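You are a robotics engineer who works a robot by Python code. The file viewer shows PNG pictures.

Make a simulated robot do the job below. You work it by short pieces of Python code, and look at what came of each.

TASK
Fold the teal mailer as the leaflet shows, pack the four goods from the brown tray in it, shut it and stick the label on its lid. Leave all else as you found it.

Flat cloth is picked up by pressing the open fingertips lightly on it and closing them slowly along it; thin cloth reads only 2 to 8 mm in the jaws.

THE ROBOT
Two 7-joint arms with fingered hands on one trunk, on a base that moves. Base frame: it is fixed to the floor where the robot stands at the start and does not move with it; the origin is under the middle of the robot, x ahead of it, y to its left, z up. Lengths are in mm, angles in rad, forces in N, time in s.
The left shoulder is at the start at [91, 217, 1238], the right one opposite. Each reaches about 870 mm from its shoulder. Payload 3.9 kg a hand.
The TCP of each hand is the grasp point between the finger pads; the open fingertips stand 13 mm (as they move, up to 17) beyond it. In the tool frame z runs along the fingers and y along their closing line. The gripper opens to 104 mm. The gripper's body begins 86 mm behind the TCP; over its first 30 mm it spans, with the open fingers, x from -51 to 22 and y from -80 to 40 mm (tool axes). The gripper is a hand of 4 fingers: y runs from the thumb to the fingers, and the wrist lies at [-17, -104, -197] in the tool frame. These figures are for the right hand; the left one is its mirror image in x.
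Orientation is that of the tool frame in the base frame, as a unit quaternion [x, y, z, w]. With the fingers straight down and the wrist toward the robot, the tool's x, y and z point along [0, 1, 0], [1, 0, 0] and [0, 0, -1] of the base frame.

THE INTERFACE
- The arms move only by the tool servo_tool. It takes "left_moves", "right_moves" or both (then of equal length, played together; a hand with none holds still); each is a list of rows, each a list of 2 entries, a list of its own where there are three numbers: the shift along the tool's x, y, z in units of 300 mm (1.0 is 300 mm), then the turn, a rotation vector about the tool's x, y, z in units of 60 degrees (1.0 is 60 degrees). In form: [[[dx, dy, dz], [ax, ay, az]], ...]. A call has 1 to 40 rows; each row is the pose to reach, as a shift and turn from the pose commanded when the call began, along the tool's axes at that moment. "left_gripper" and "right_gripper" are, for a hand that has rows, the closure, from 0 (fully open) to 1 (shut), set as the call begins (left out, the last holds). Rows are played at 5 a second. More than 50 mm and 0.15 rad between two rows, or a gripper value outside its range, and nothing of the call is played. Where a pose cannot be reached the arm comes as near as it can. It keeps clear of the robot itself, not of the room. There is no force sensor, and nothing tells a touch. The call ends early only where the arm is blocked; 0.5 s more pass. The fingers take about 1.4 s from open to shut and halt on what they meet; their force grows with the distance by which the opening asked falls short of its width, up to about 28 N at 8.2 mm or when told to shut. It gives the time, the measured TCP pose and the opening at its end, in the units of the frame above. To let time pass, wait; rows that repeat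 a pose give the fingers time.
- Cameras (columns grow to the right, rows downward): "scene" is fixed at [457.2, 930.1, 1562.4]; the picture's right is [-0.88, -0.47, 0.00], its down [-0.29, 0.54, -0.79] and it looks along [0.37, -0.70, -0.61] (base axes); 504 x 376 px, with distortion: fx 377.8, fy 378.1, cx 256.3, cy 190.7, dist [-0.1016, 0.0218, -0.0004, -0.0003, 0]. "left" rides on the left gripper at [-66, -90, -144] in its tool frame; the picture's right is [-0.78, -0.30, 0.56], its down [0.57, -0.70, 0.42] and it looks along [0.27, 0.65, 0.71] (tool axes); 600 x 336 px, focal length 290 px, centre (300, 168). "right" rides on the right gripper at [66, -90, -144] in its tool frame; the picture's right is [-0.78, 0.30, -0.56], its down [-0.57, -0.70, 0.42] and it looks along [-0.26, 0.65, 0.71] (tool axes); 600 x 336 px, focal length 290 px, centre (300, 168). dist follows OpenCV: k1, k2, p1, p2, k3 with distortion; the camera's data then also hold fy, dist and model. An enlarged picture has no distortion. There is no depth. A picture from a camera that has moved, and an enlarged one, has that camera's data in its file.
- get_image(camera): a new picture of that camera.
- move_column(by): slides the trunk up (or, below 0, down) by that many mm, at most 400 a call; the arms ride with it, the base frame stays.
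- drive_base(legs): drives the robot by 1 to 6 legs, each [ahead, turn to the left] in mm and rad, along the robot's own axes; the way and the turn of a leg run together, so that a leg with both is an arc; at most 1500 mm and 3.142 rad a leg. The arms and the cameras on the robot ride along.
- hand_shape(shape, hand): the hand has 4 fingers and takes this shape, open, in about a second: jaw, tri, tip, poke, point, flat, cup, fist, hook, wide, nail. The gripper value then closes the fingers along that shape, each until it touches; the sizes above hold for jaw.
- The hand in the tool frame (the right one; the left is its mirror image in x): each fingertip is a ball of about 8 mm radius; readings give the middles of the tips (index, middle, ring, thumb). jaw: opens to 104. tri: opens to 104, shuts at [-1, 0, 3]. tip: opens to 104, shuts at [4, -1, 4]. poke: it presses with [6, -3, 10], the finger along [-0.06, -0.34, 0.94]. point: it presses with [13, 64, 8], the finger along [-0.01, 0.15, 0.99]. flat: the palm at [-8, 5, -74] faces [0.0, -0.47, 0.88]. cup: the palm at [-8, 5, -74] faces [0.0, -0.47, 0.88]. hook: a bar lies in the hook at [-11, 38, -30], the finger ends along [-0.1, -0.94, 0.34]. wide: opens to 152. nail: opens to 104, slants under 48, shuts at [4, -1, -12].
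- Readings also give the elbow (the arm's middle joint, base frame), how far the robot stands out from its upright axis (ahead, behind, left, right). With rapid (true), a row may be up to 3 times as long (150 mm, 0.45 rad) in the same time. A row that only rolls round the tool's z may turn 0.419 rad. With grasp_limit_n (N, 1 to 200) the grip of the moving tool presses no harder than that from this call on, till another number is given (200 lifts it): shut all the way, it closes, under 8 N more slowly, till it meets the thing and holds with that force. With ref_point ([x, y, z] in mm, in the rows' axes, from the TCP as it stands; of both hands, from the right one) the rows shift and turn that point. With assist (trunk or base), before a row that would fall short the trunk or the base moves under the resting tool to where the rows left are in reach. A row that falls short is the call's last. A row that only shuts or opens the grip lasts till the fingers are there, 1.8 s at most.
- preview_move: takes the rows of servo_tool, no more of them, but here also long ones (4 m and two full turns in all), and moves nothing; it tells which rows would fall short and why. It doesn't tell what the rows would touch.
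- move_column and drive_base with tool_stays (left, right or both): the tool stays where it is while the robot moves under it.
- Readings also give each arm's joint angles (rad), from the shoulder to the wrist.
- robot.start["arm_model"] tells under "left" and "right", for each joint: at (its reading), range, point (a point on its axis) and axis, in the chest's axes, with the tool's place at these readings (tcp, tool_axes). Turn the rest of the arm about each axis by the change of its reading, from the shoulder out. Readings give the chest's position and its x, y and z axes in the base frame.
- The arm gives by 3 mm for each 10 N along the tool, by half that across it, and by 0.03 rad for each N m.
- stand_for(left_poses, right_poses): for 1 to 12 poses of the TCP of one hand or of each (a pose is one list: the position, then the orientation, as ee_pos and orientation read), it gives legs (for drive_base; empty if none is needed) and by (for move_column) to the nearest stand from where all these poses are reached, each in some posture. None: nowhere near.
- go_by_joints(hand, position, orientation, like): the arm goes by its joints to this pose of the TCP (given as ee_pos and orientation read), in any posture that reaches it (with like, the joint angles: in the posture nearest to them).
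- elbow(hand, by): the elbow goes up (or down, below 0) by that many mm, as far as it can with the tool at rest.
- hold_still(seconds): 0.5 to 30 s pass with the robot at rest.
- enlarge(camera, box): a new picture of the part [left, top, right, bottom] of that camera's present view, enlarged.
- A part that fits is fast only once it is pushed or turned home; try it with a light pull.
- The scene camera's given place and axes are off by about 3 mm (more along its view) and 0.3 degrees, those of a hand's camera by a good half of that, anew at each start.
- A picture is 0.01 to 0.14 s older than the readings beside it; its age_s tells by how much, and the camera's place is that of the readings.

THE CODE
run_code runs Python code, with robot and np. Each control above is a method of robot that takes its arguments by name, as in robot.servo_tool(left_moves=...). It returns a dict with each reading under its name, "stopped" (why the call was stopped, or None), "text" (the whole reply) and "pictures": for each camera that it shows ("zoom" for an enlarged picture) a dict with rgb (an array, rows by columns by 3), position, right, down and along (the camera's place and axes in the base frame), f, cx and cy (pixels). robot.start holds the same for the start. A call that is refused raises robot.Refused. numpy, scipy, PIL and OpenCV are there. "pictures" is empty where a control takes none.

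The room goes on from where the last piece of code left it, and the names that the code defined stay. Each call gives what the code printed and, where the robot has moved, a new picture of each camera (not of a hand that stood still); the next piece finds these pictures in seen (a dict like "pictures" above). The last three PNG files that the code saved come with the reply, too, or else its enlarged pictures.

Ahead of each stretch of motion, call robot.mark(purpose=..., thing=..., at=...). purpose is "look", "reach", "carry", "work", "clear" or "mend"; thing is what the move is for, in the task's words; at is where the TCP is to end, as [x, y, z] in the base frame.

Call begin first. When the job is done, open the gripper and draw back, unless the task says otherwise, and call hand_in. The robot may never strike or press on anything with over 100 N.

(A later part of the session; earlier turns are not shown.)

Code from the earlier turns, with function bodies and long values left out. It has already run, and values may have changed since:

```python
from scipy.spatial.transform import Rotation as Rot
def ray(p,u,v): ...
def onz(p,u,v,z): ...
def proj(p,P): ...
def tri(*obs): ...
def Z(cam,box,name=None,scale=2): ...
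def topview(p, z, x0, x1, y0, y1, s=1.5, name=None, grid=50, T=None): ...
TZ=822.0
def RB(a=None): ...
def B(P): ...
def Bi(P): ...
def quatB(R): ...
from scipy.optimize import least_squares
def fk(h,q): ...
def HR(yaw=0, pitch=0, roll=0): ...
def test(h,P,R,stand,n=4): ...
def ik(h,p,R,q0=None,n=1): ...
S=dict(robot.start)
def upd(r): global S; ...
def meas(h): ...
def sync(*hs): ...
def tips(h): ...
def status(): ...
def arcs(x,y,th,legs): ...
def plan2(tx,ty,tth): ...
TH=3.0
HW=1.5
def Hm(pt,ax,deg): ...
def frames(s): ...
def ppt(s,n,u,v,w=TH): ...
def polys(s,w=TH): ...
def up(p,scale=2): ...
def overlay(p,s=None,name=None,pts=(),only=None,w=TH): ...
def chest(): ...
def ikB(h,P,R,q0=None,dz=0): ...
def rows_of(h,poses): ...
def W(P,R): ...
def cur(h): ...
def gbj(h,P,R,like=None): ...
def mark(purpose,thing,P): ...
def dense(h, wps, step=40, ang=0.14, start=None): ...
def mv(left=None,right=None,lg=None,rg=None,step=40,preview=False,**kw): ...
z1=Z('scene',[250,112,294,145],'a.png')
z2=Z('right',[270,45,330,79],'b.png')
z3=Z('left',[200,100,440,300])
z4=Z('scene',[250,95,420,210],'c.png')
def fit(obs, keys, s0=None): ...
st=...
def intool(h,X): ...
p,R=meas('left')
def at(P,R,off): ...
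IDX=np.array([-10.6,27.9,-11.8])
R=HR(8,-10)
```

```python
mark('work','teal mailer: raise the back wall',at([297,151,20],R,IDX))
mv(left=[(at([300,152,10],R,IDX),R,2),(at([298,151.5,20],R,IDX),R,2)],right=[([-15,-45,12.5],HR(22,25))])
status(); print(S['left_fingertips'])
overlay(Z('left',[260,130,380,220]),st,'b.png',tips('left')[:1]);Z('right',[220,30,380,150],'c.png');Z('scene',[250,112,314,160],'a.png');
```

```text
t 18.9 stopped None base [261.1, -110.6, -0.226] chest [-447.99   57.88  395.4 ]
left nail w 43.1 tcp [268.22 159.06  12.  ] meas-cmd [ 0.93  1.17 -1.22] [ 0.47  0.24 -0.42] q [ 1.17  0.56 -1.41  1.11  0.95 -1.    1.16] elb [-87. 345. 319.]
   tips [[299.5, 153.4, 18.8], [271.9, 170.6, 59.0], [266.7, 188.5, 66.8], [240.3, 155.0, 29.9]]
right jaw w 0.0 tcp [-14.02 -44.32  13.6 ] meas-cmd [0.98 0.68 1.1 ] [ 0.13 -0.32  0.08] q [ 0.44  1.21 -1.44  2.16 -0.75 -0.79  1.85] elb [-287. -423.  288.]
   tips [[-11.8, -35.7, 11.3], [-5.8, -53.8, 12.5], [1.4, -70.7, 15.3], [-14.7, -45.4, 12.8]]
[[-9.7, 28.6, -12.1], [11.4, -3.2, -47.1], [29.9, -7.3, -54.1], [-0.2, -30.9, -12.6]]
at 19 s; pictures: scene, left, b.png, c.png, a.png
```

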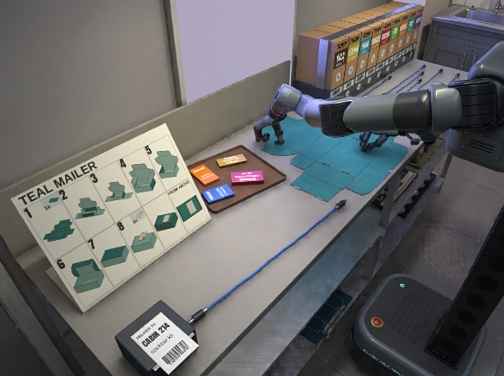

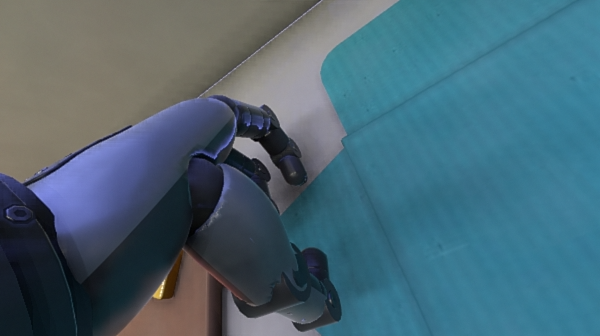

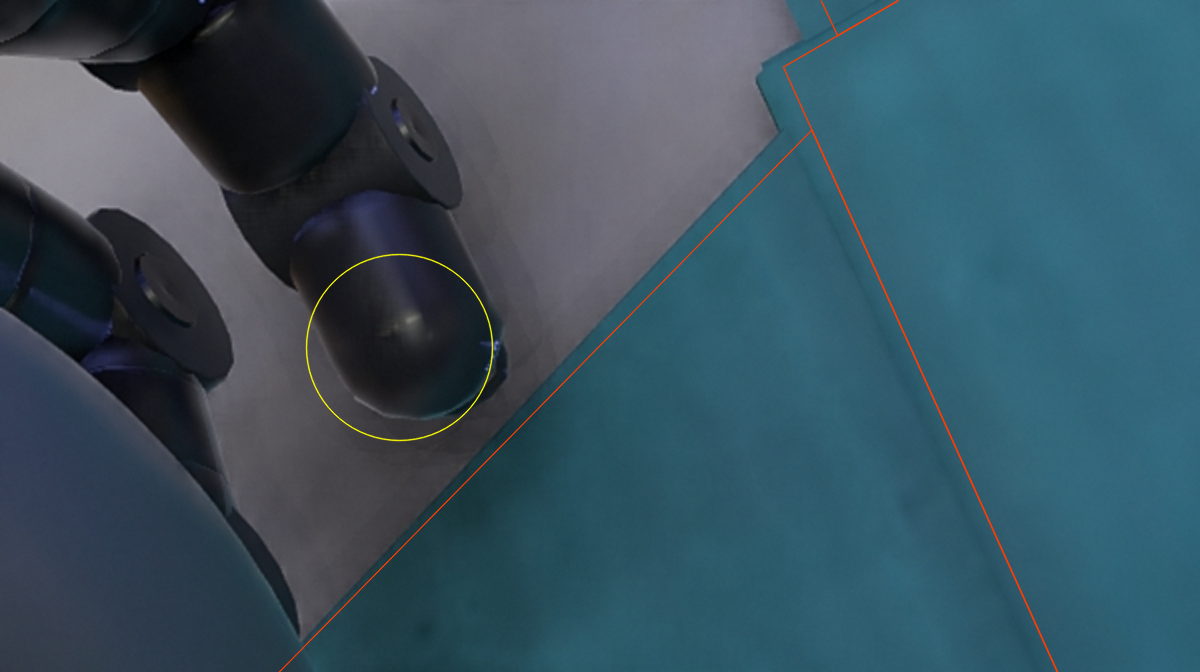

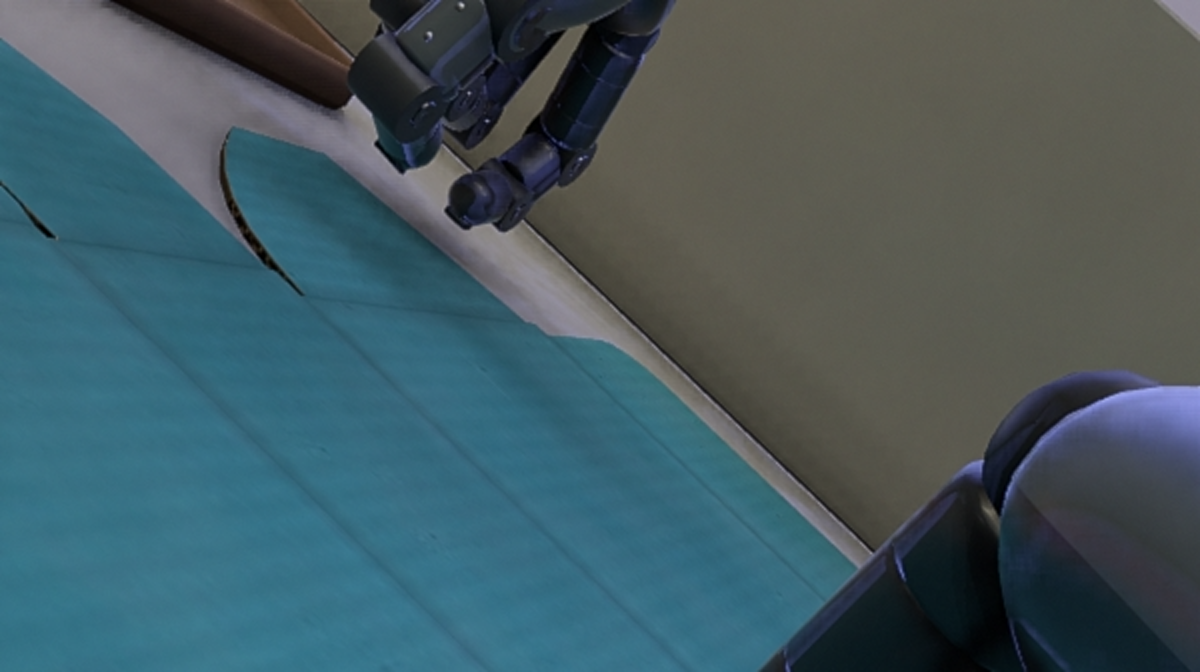

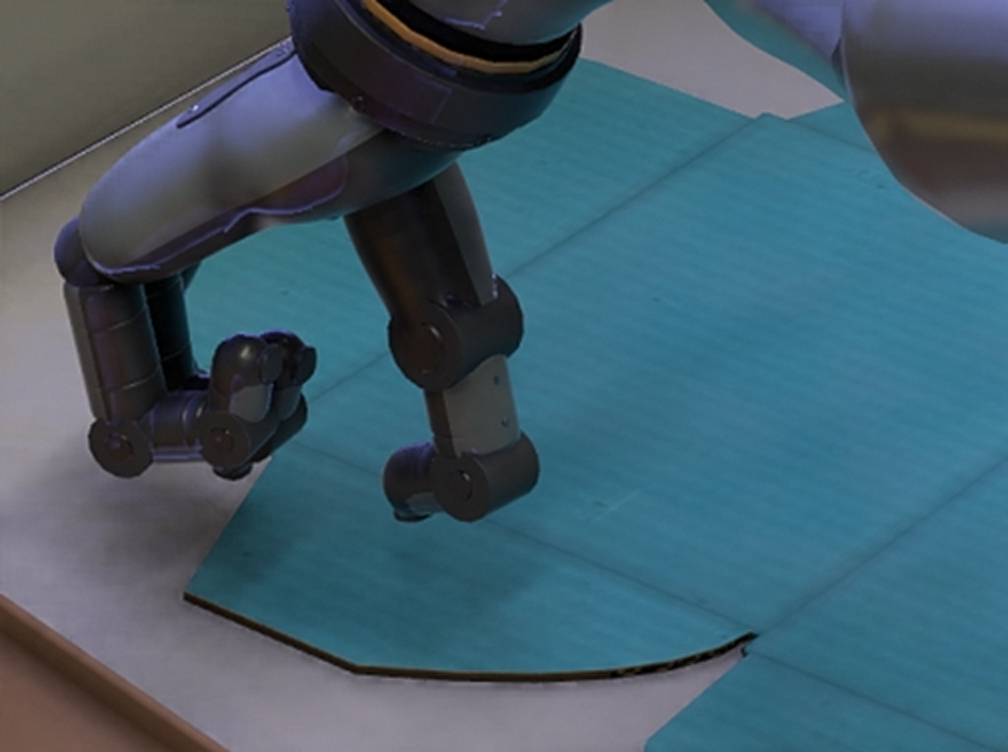

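```python
zz=Z('left',[260,130,380,220])
print([Bi(onz(zz,*uv,TZ+3)) for uv in [(762,64),(778,130),(540,380),(300,640)]])
mark('mend','teal mailer: nail under the lid wing edge',at([294,150,7],R,IDX))
mv(left=[(at([309,155,13],R,IDX),R),(at([309,155,7],R,IDX),R),(at([295,150.5,7],R,IDX),R,4)],right=[([-15,-45,9],HR(22,25))])
status(); print(S['left_fingertips'])
overlay(Z('left',[260,130,380,220]),st,'b.png',tips('left')[:1]);Z('right',[240,50,340,106],'c.png');Z('scene',[250,112,314,160],'a.png');
```

```text
[array([315.33, 118.12,   3.  ]), array([308.62, 119.21,   3.  ]), array([298.26, 148.25,   3.  ]), array([286.57, 179.29,   3.  ])]
t 20.5 stopped None base [261.2, -110.6, -0.224] chest [-448.22   58.03  395.5 ]
left nail w 46.1 tcp [266.17 160.97  -0.1 ] meas-cmd [ 1.88  4.08 -0.32] [ 0.57 -0.08  0.15] q [ 1.15  0.55 -1.41  1.1   0.92 -0.99  1.17] elb [-89. 345. 312.]
   tips [[301.6, 155.8, 4.4], [269.5, 172.5, 47.0], [264.0, 190.3, 54.7], [238.2, 156.6, 17.6]]
right jaw w 0.0 tcp [-15.62 -44.97  13.3 ] meas-cmd [-0.62  0.03  4.3 ] [ 0.11 -0.31  0.15] q [ 0.43  1.21 -1.44  2.16 -0.76 -0.79  1.85] elb [-288. -422.  284.]
   tips [[-13.4, -36.4, 10.9], [-7.4, -54.5, 12.2], [-0.2, -71.3, 15.0], [-16.4, -46.1, 13.0]]
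[[-10.1, 33.0, -10.4], [11.4, -3.2, -47.1], [29.9, -7.3, -54.1], [-0.2, -30.9, -12.6]]
at 21 s; pictures: scene, left, b.png, c.png, a.png
```

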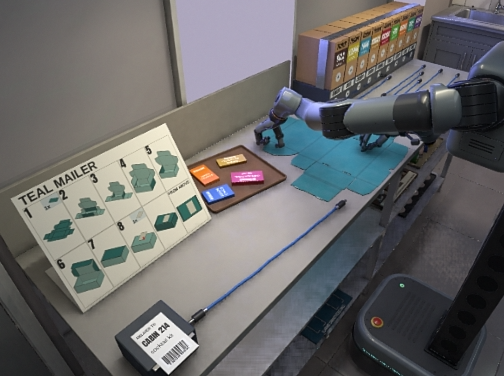

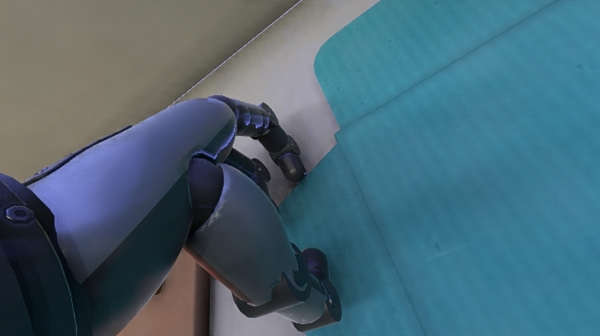

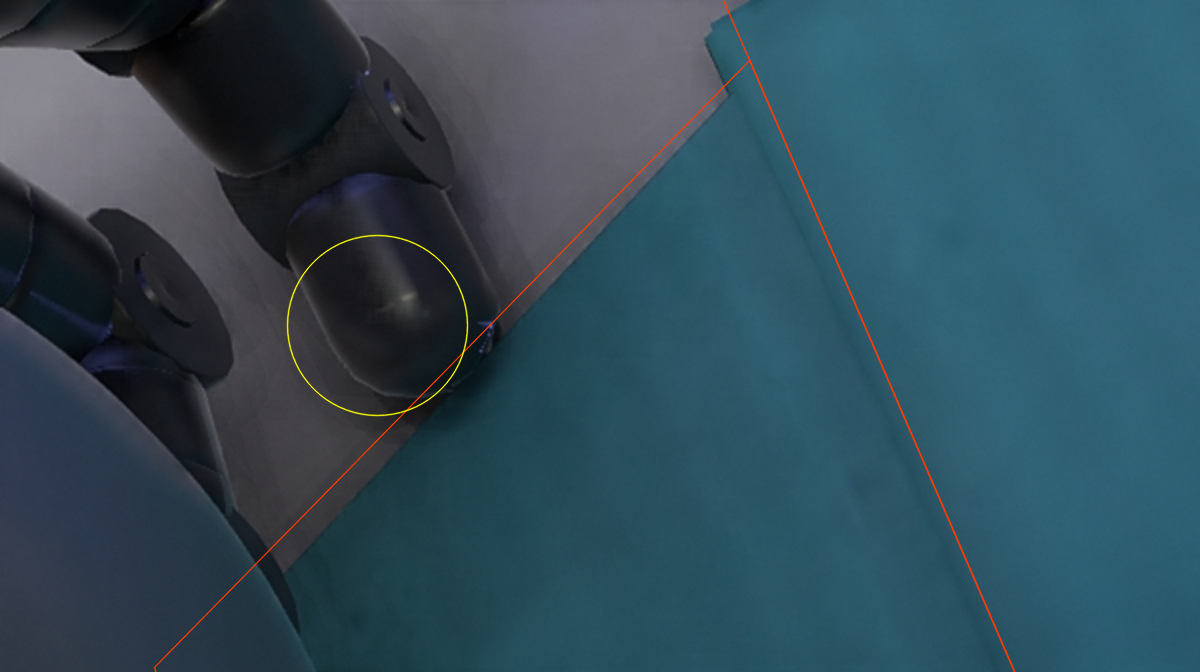

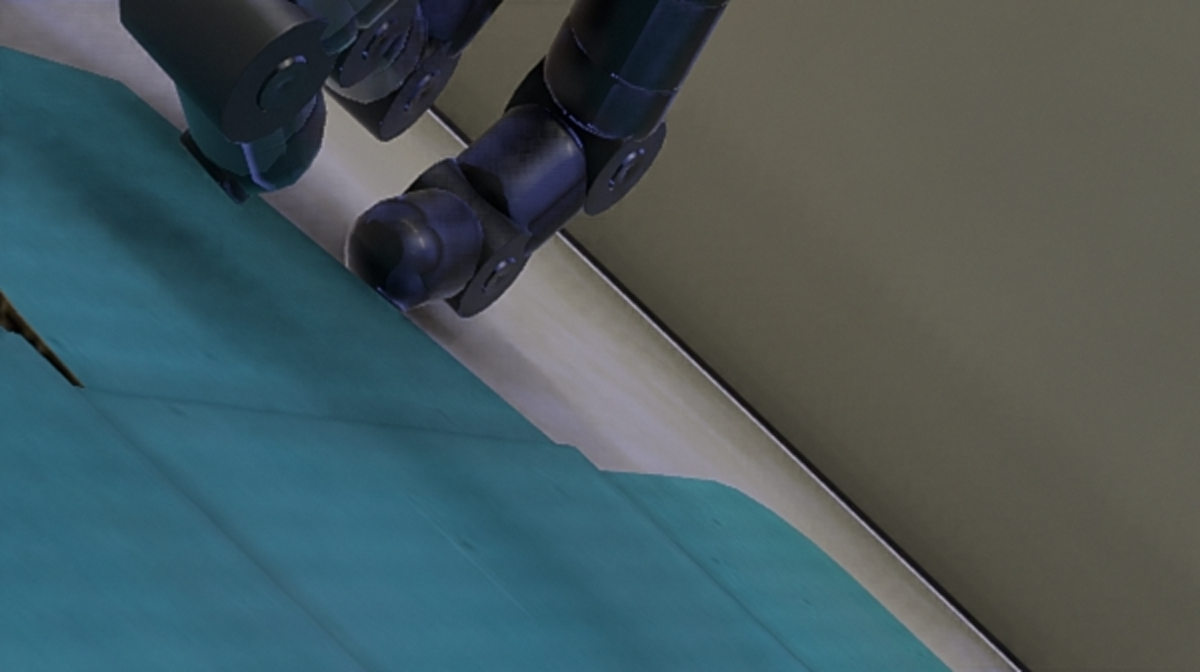

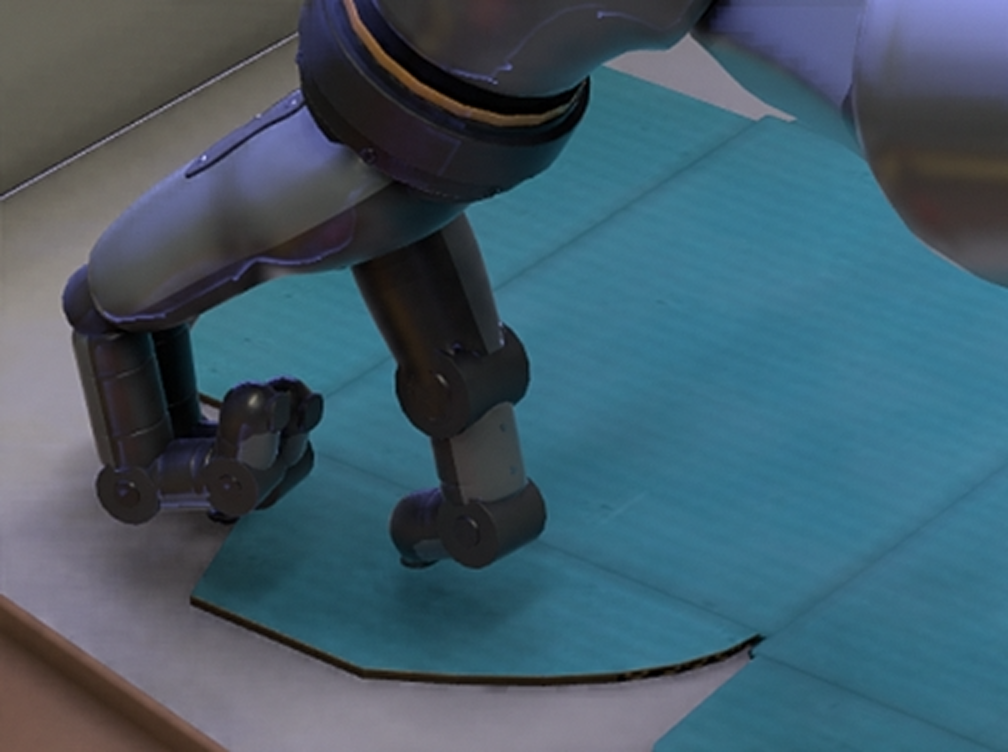

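```python
mark('work','teal mailer: raise the back wall',at([293,150,21],R,IDX))
mv(left=[(at([294.5,150.5,13],R,IDX),R,2),(at([293,150,21],R,IDX),R,2)])
status(); print(S['left_fingertips'])
overlay(Z('left',[260,130,380,220]),st,'b.png',tips('left')[:1]);Z('right',[220,30,340,106],'c.png');Z('scene',[250,112,314,160],'a.png');
```

```text
t 22.6 stopped None base [261.1, -110.6, -0.226] chest [-448.33   56.17  394.7 ]
left nail w 43.0 tcp [263.01 158.04  13.6 ] meas-cmd [ 0.73  1.66 -0.62] [ 0.35  0.05 -0.25] q [ 1.16  0.57 -1.4   1.15  0.93 -1.02  1.17] elb [-89. 350. 316.]
   tips [[294.4, 151.5, 20.1], [266.5, 169.7, 60.6], [261.2, 187.6, 68.3], [235.1, 153.9, 31.4]]
right jaw w 0.0 tcp [-16.15 -44.88  13.1 ] meas-cmd [-1.15  0.12  4.1 ] [ 0.16 -0.21  0.17] q [ 0.43  1.2  -1.44  2.16 -0.76 -0.79  1.85] elb [-291. -421.  282.]
   tips [[-13.6, -36.4, 12.0], [-7.9, -54.4, 12.0], [-0.7, -71.2, 14.8], [-15.9, -45.8, 12.9]]
[[-10.7, 28.6, -11.7], [11.4, -3.2, -47.1], [29.9, -7.3, -54.1], [-0.2, -30.9, -12.6]]
at 23 s; pictures: scene, left, b.png, c.png, a.png
```

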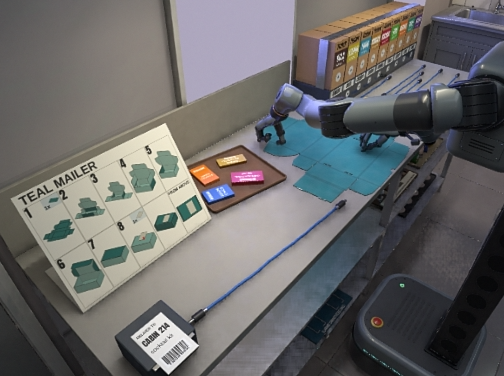

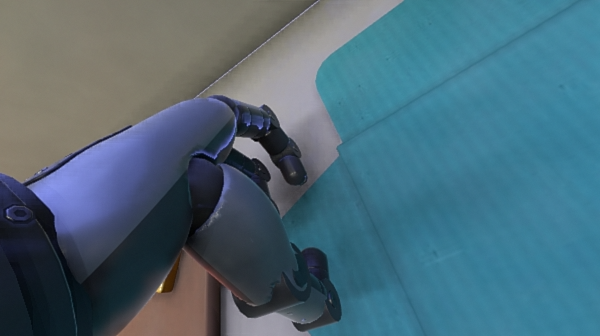

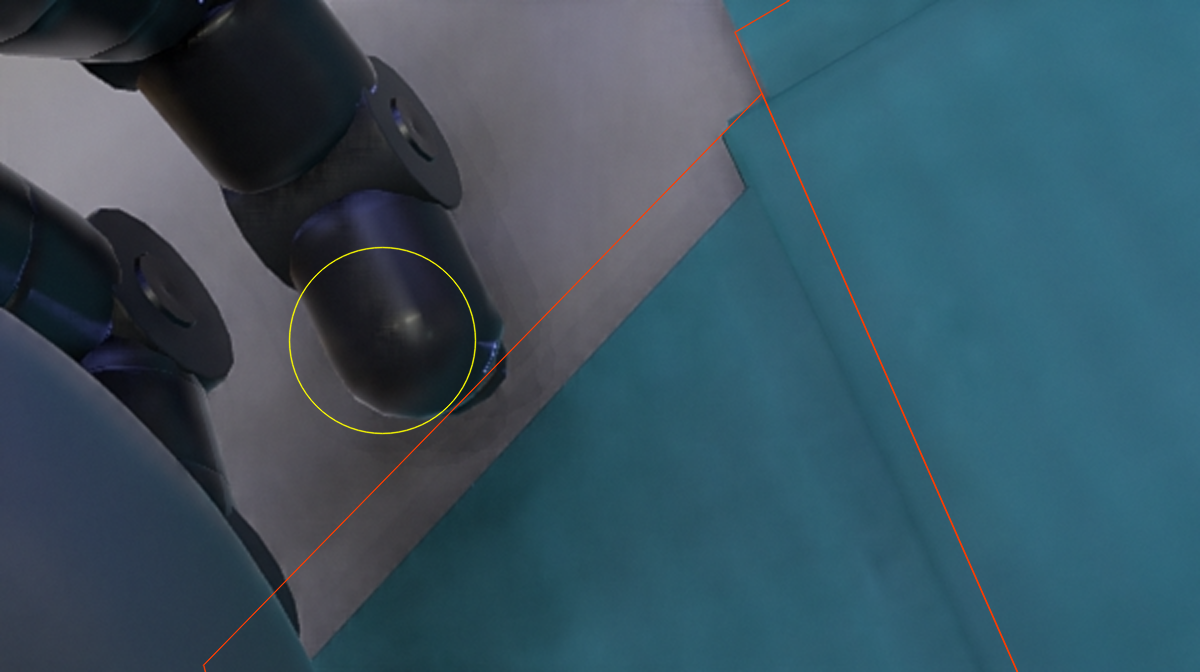

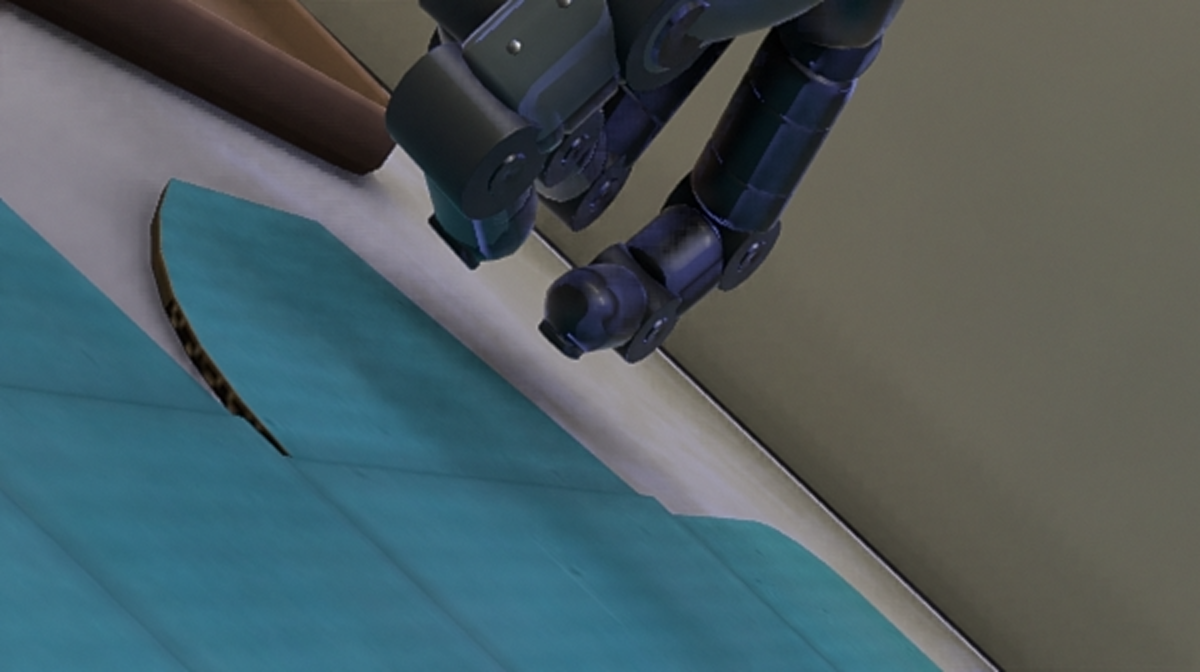

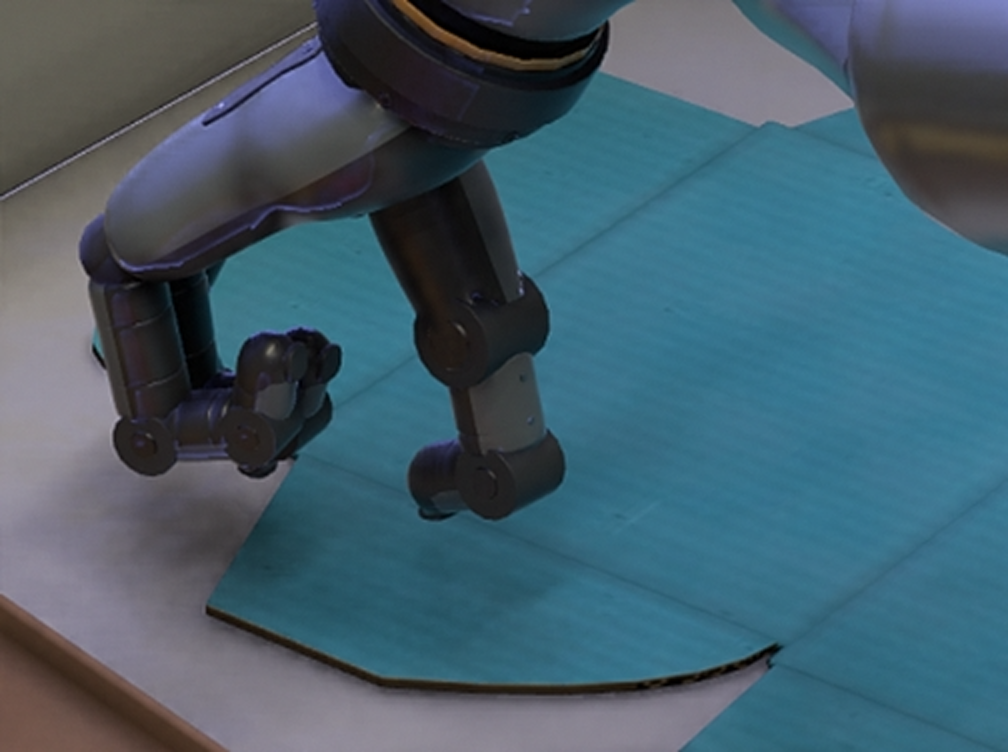

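```python
z1=Z('left',[250,90,400,260],'a.png');z2=Z('scene',[250,95,420,210],'b.png');z3=Z('right',[0,0,340,190],'c.png')
```

```text
at 23 s; pictures: a.png, b.png, c.png
```

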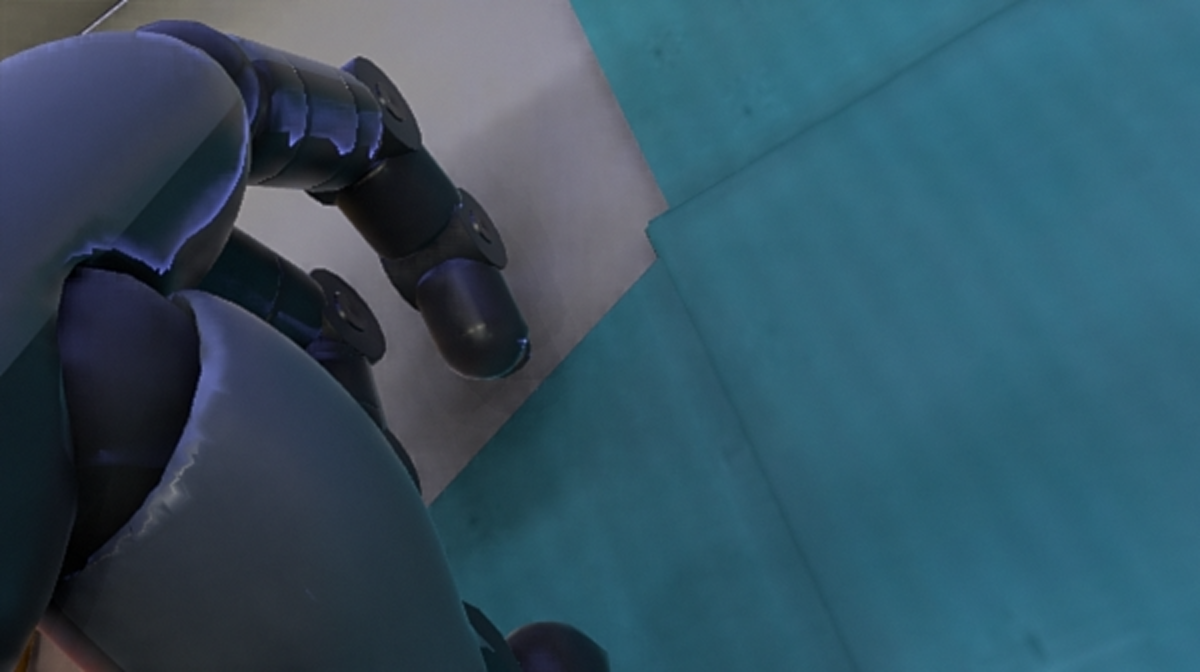

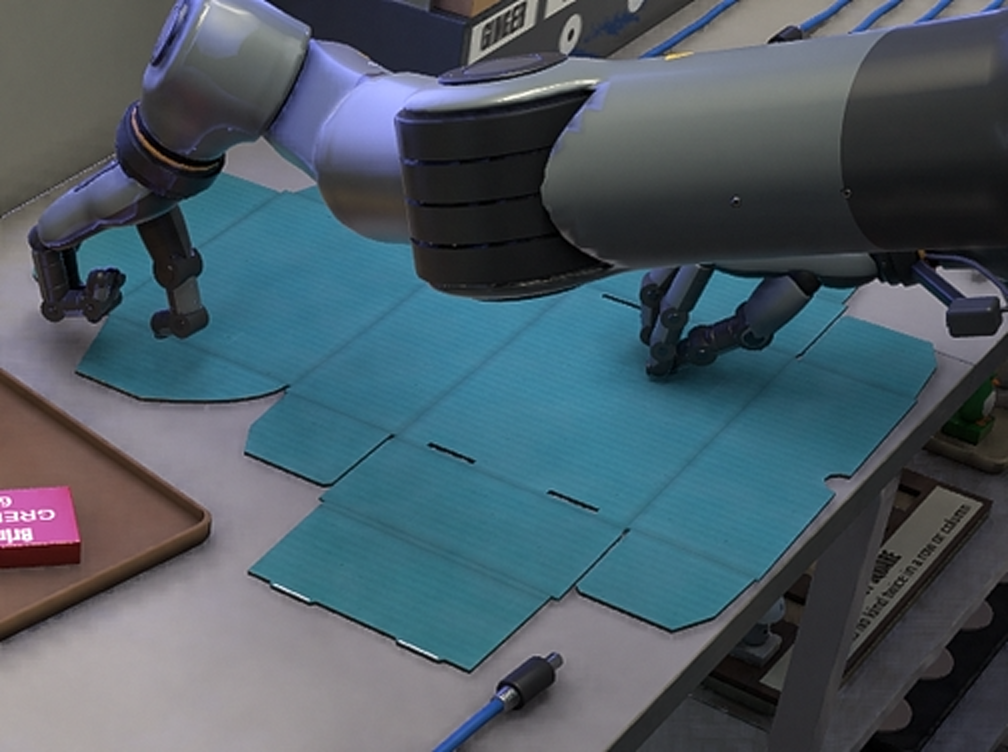

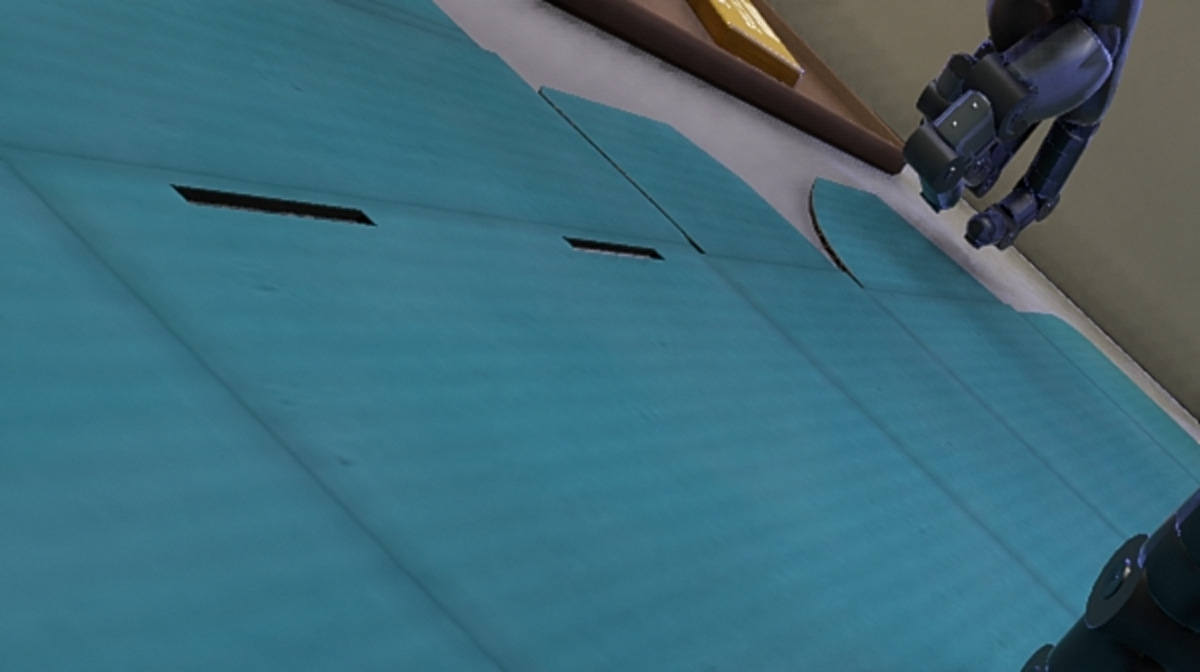

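```python
for o in [((z1,657,258),(z3,1003,303)),((z1,668,207),(z3,1020,312)),((z2,77,371),(z3,875,196)),((z2,289,386),(z3,863,288)),((z2,394,435),(z3,705,254)),((z2,245,452),(z3,670,124)),((z2,599,509),(z3,172,184))]:
    X,e=tri(*o);print(Bi(X),e)
st=fit([(z1,(657,258),'LID',(299,110.5)),(z2,(470,670),'IL',(-71,287.5)),(z2,(248,572),'IL',(71,287.5)),(z2,(77,371),'WL',(275,181.5)),(z2,(933,343),'FR',(-140,-190.5)),(z2,(578,592),'FL',(-79.5,190.5))],['du','dv','da'])
print([Bi(onz(z1,*uv,TZ+3)) for uv in [(657,258),(540,385),(430,505)]])
a,b=Bi(onz(z3,370,214,TZ+3)),None
print('thick', [Bi(onz(z3,*uv,TZ+3)) for uv in [(270,197),(270,210),(376,226),(172,184)]],Bi(z3['position']))
```

```text
[299.9  122.9    1.45] [1.3, 1.3]
[307.08 116.7    2.48] [0.5, 0.5]
[269.11 192.35   3.19] [0.3, 0.3]
[156.85 118.87   2.19] [0.3, 0.3]
[ 75.67 123.92   2.43] [0.3, 0.3]
[134.31 197.48   2.89] [0.0, 0.0]
[-59.91 116.69   4.67] [1.1, 1.1]
{'du': 1.1, 'dv': 2.7, 'da': 1.6} res [2.3 0.9 1.4 1.1 0.6 3.4]
[array([299.42, 121.31,   3.  ]), array([288.98, 148.62,   3.  ]), array([278.64, 175.47,   3.  ])]
thick [array([-44.68, 118.82,   3.  ]), array([-47.02, 115.05,   3.  ]), array([-28.61, 114.62,   3.  ]), array([-59.59, 118.38,   3.  ])] [-174.91  -37.09  103.9 ]
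at 23 s; pictures: none, as the robot has not moved
```

```python
IDX=np.array([-10.4,28.4,-11.9]); R=HR(16,-6); n=np.array([np.cos(np.radians(20.5)),np.sin(np.radians(20.5)),0]); E=np.array([287.7,152,0])
RH=HR(28,25)
mark('mend','teal mailer: hold the base in line with the nail',[-17,40,8.5])
mv(left=[(at(E+n*16+[0,0,18],R,IDX),R,5),(at(E+n*15+[0,0,9],R,IDX),R,2)],right=[([-15,-40,26],HR(22,25)),([-17,36,26],RH,3),([-17,40,16],RH),([-17,40,8.5],RH,2)])
mark('work','teal mailer: nail under the lid wing edge',at(E-n*4+[0,0,6.5],R,IDX))
mv(left=[(at(E+n*11+[0,0,6.5],R,IDX),R),(at(E-n*4+[0,0,6.5],R,IDX),R,4)])
status(); print(S['left_fingertips'])
overlay(Z('left',[260,130,380,220]),st,'b.png',tips('left')[:1]);Z('right',[240,60,400,170],'c.png');Z('scene',[250,112,314,160],'a.png');
```

```text
t 26.0 stopped None base [261.2, -110.6, -0.226] chest [-448.3    57.91  394.7 ]
left nail w 46.0 tcp [253.91 155.17  -2.2 ] meas-cmd [1.17 2.7  0.17] [ 0.49 -0.13 -0.03] q [ 1.12  0.57 -1.44  1.21  0.76 -1.05  1.45] elb [-96. 356. 308.]
   tips [[287.4, 154.4, 5.4], [252.3, 166.2, 45.1], [244.0, 183.0, 52.6], [225.6, 146.4, 14.0]]
right jaw w 0.0 tcp [-18.25  41.7   12.3 ] meas-cmd [-1.25  1.7   3.8 ] [ 0.2  -0.17  0.03] q [ 0.53  0.96 -1.51  2.1  -0.65 -0.85  1.68] elb [-248. -377.  243.]
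   tips [[-16.5, 50.4, 11.2], [-9.1, 33.1, 11.2], [-0.2, 17.1, 14.0], [-17.9, 40.8, 12.1]]
[[-9.9, 31.1, -10.8], [11.4, -3.2, -47.1], [29.9, -7.3, -54.1], [-0.5, -31.1, -13.2]]
at 26 s; pictures: scene, right, left, b.png, c.png, a.png
```

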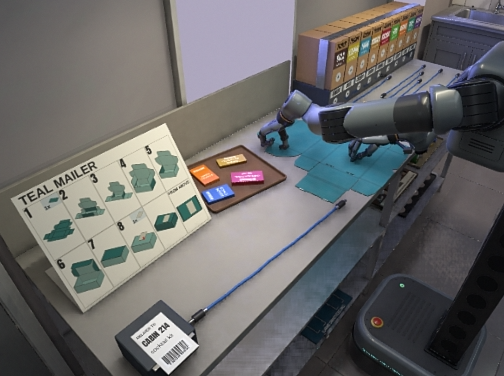

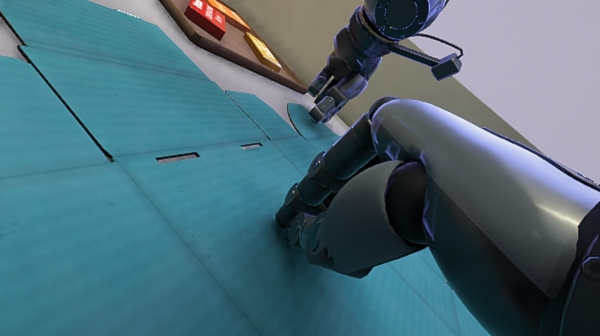

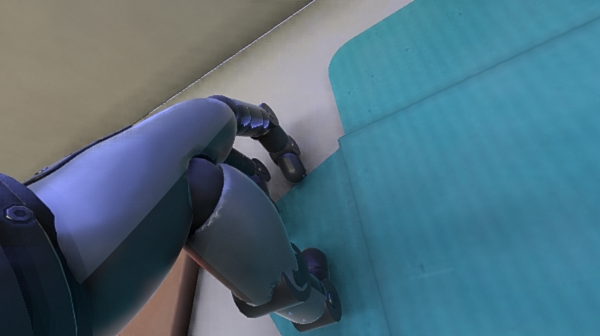

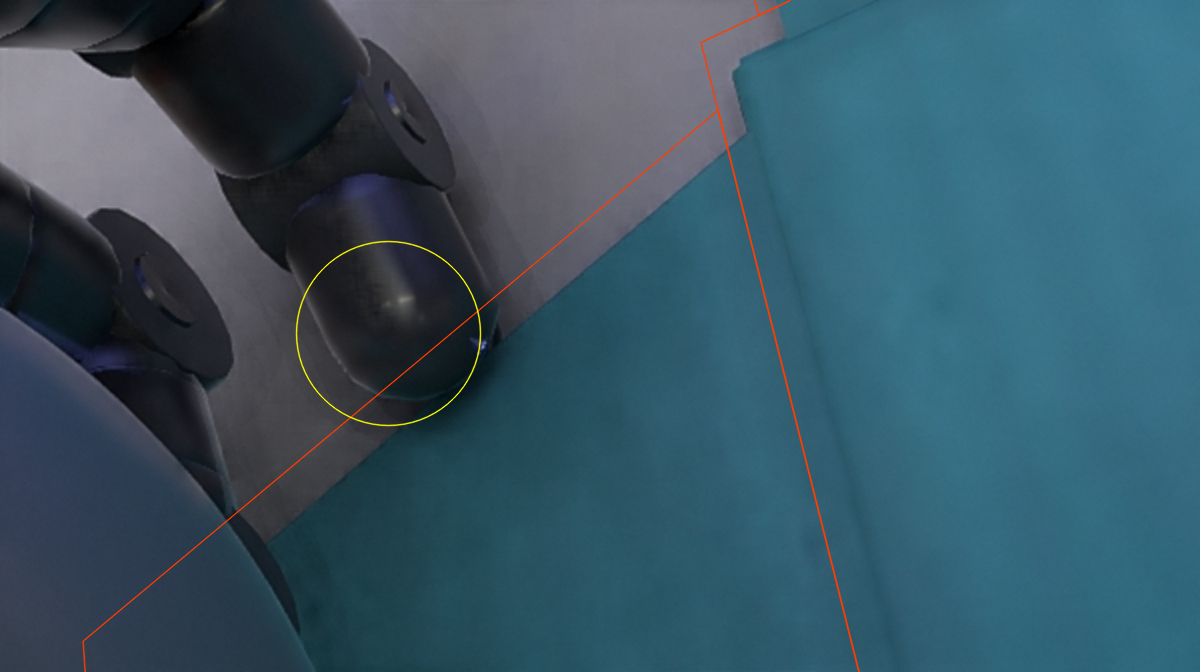

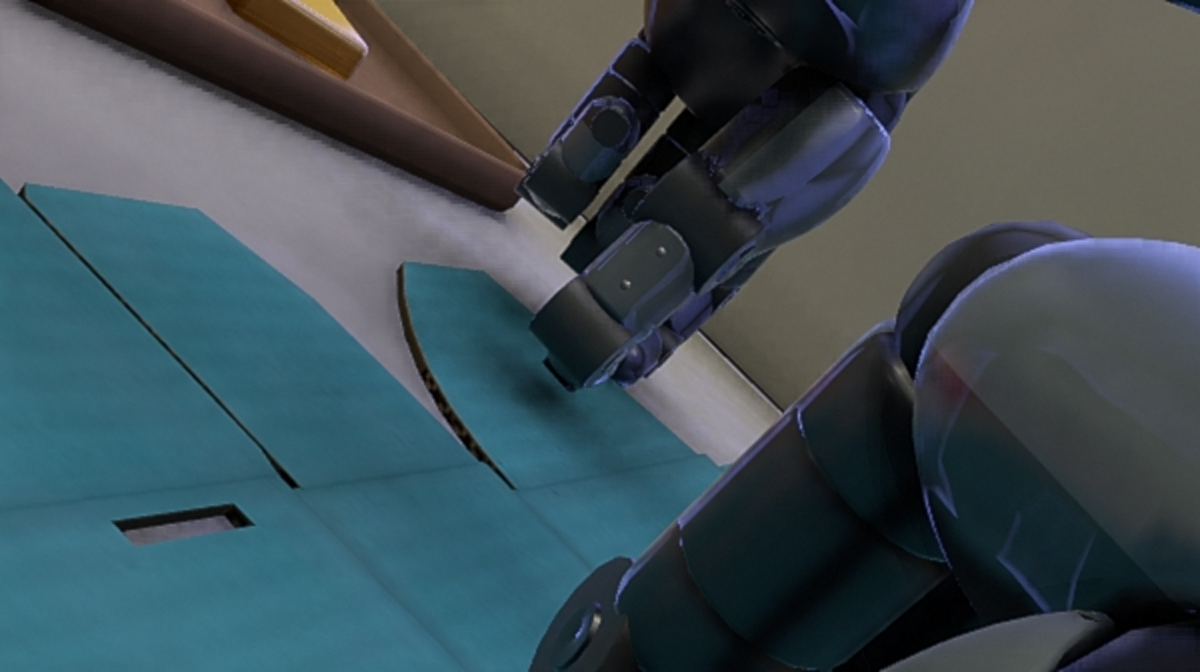

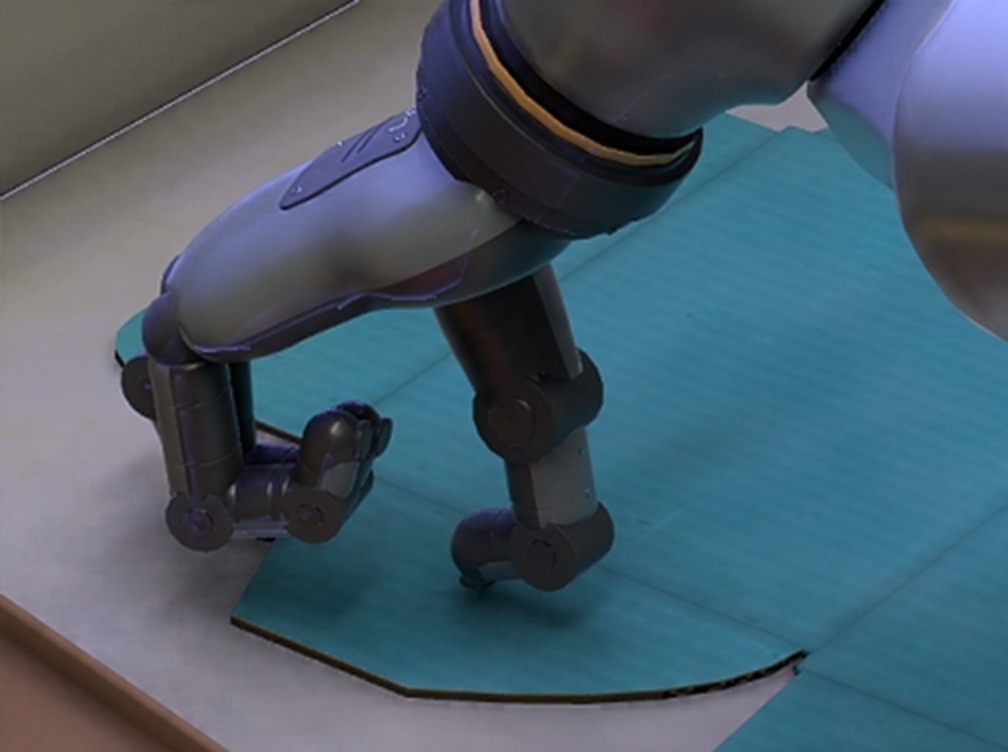

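```python
zA=Z('left',[260,130,380,220]); print([Bi(onz(zA,*uv,TZ+2.5)) for uv in [(746,131),(540,305),(275,540)]])
mark('work','teal mailer: raise the back wall',at(E-n*5+[0,0,13],R,IDX))
mv(left=[(at(E-n*4+[0,0,6.5],R,IDX),R,2),(at(E-n*5+[0,0,13],R,IDX),R,4)],right=[([-17,40,5.5],RH)])
status(); print(S['left_fingertips'])
overlay(Z('left',[260,130,380,220]),st,'b.png',tips('left')[:1]);Z('right',[260,90,360,146],'c.png');Z('scene',[250,112,314,160],'a.png');
```

```text
[array([294.18, 119.74,   2.5 ]), array([286.08, 140.94,   2.5 ]), array([273.94, 170.14,   2.5 ])]
t 27.7 stopped None base [261.2, -110.6, -0.226] chest [-448.5    57.87  394.8 ]
left nail w 43.9 tcp [254.84 156.6    2.4 ] meas-cmd [ 3.03  4.48 -1.73] [ 0.6  -0.18  0.13] q [ 1.12  0.58 -1.43  1.22  0.76 -1.07  1.44] elb [-96. 358. 305.]
   tips [[286.8, 154.9, 11.8], [253.2, 167.5, 49.7], [244.8, 184.3, 57.2], [227.3, 147.5, 18.4]]
right jaw w 0.0 tcp [-18.67  41.3   12.3 ] meas-cmd [-1.67  1.3   6.8 ] [ 0.3  -0.22  0.04] q [ 0.53  0.96 -1.51  2.1  -0.65 -0.85  1.68] elb [-247. -377.  243.]
   tips [[-17.0, 50.0, 11.2], [-9.5, 32.7, 11.2], [-0.6, 16.7, 14.0], [-18.4, 40.4, 12.1]]
[[-10.4, 29.2, -12.4], [11.4, -3.2, -47.1], [29.9, -7.3, -54.1], [-0.9, -30.4, -13.1]]
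at 28 s; pictures: scene, left, b.png, c.png, a.png
```

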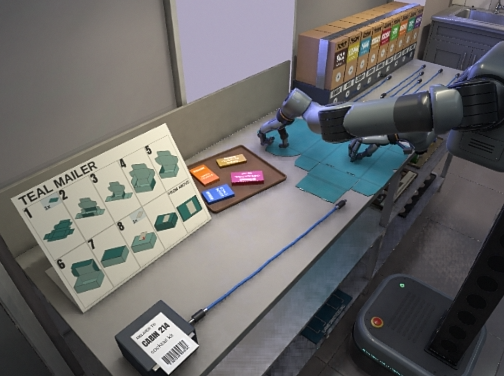

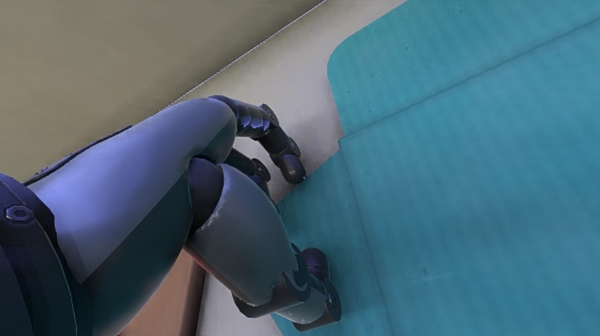

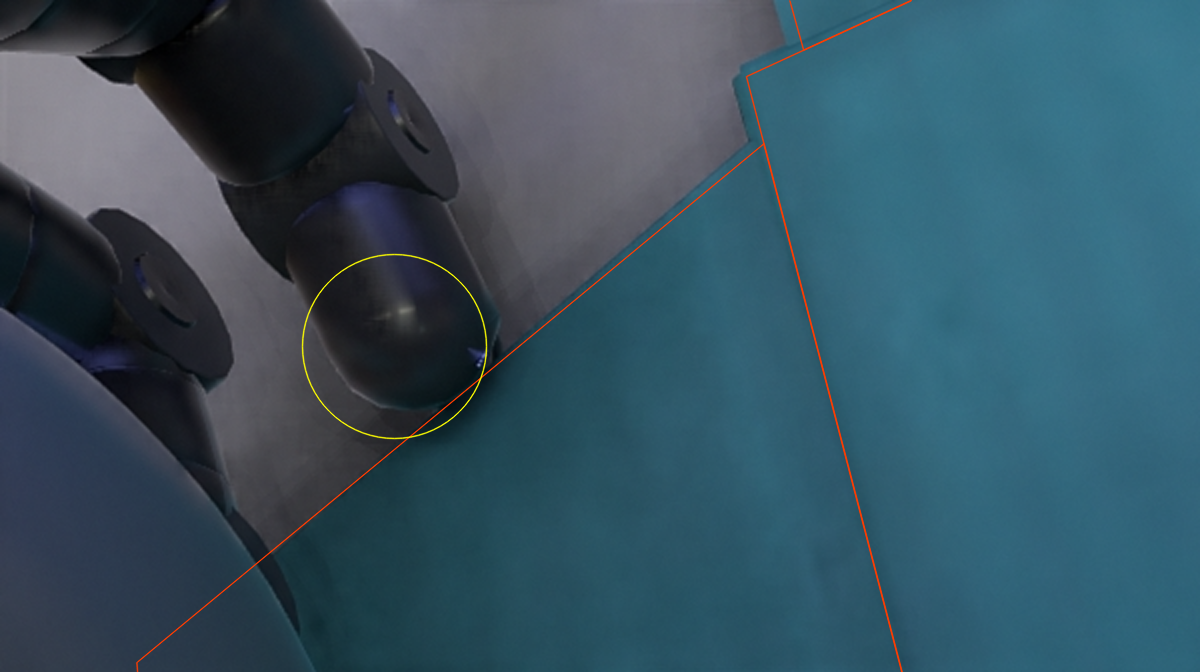

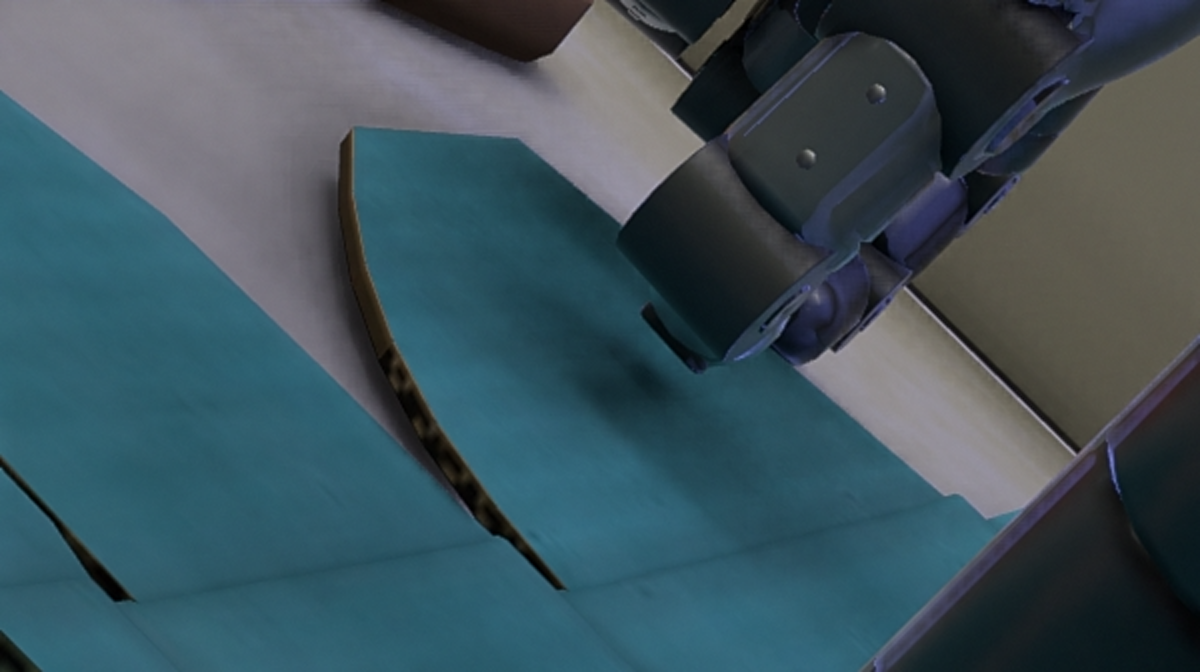

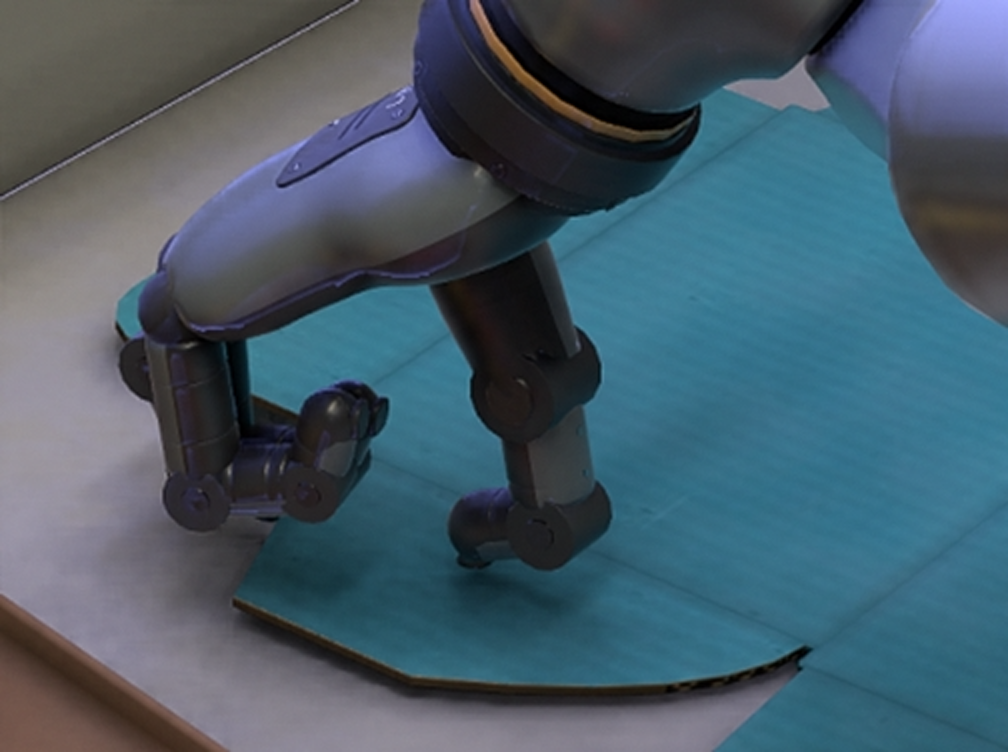

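```python
st.update(du=-4,dv=1,da=1.6)
def rotK(P,deg):
    M=frames(st)['base']; o=(M@[76.5,0,HW,1])[:3]; a=M[:3,:3]@[0,-1,0]
    return Rot.from_rotvec(a*np.radians(deg)).apply(np.array(P)-o)+o
P0=E-n*5+[0,0,13]
wps=[]
for k in range(1,7):
    Rk=HR(16,-6-2*k); wps.append((at(rotK(P0,2*k),Rk,IDX),Rk))
mv(left=wps,preview=True)
mark('work','teal mailer: raise the back wall',wps[-1][0])
mv(left=wps)
status(); print(S['left_fingertips'])
overlay(Z('left',[260,130,380,220]),st,'b.png',tips('left')[:1]);Z('right',[200,30,440,170],'c.png');Z('scene',[250,90,340,170],'a.png');
```

```text
6 rows every row is in reach
left fingertips at the last pose, as now bent (base frame): [[990.0, -170.0, 879.0], [968.0, -150.0, 921.0], [966.0, -131.0, 930.0], [933.0, -164.0, 898.0]]
t 29.3 stopped None base [261.1, -110.6, -0.226] chest [-449.18   56.29  396.7 ]
left nail w 42.9 tcp [243.08 152.75  55.9 ] meas-cmd [-0.49  1.16  1.08] [0.23 0.31 0.07] q [ 1.2   0.59 -1.3   1.2   1.07 -1.23  1.22] elb [-83. 349. 336.]
   tips [[275.8, 150.9, 58.8], [251.2, 166.7, 101.7], [244.5, 184.0, 109.7], [219.6, 144.9, 77.8]]
right jaw w 0.0 tcp [-18.6   41.42  12.1 ] meas-cmd [-1.6   1.42  6.6 ] [ 0.26 -0.32  0.02] q [ 0.53  0.96 -1.51  2.1  -0.65 -0.85  1.68] elb [-246. -379.  243.]
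   tips [[-16.9, 50.2, 11.0], [-8.2, 34.1, 10.7], [-0.5, 16.8, 13.8], [-18.3, 40.6, 11.9]]
[[-10.8, 28.4, -12.5], [11.4, -3.2, -47.1], [29.9, -7.3, -54.1], [-0.9, -30.4, -13.1]]
at 29 s; pictures: scene, left, b.png, c.png, a.png
```

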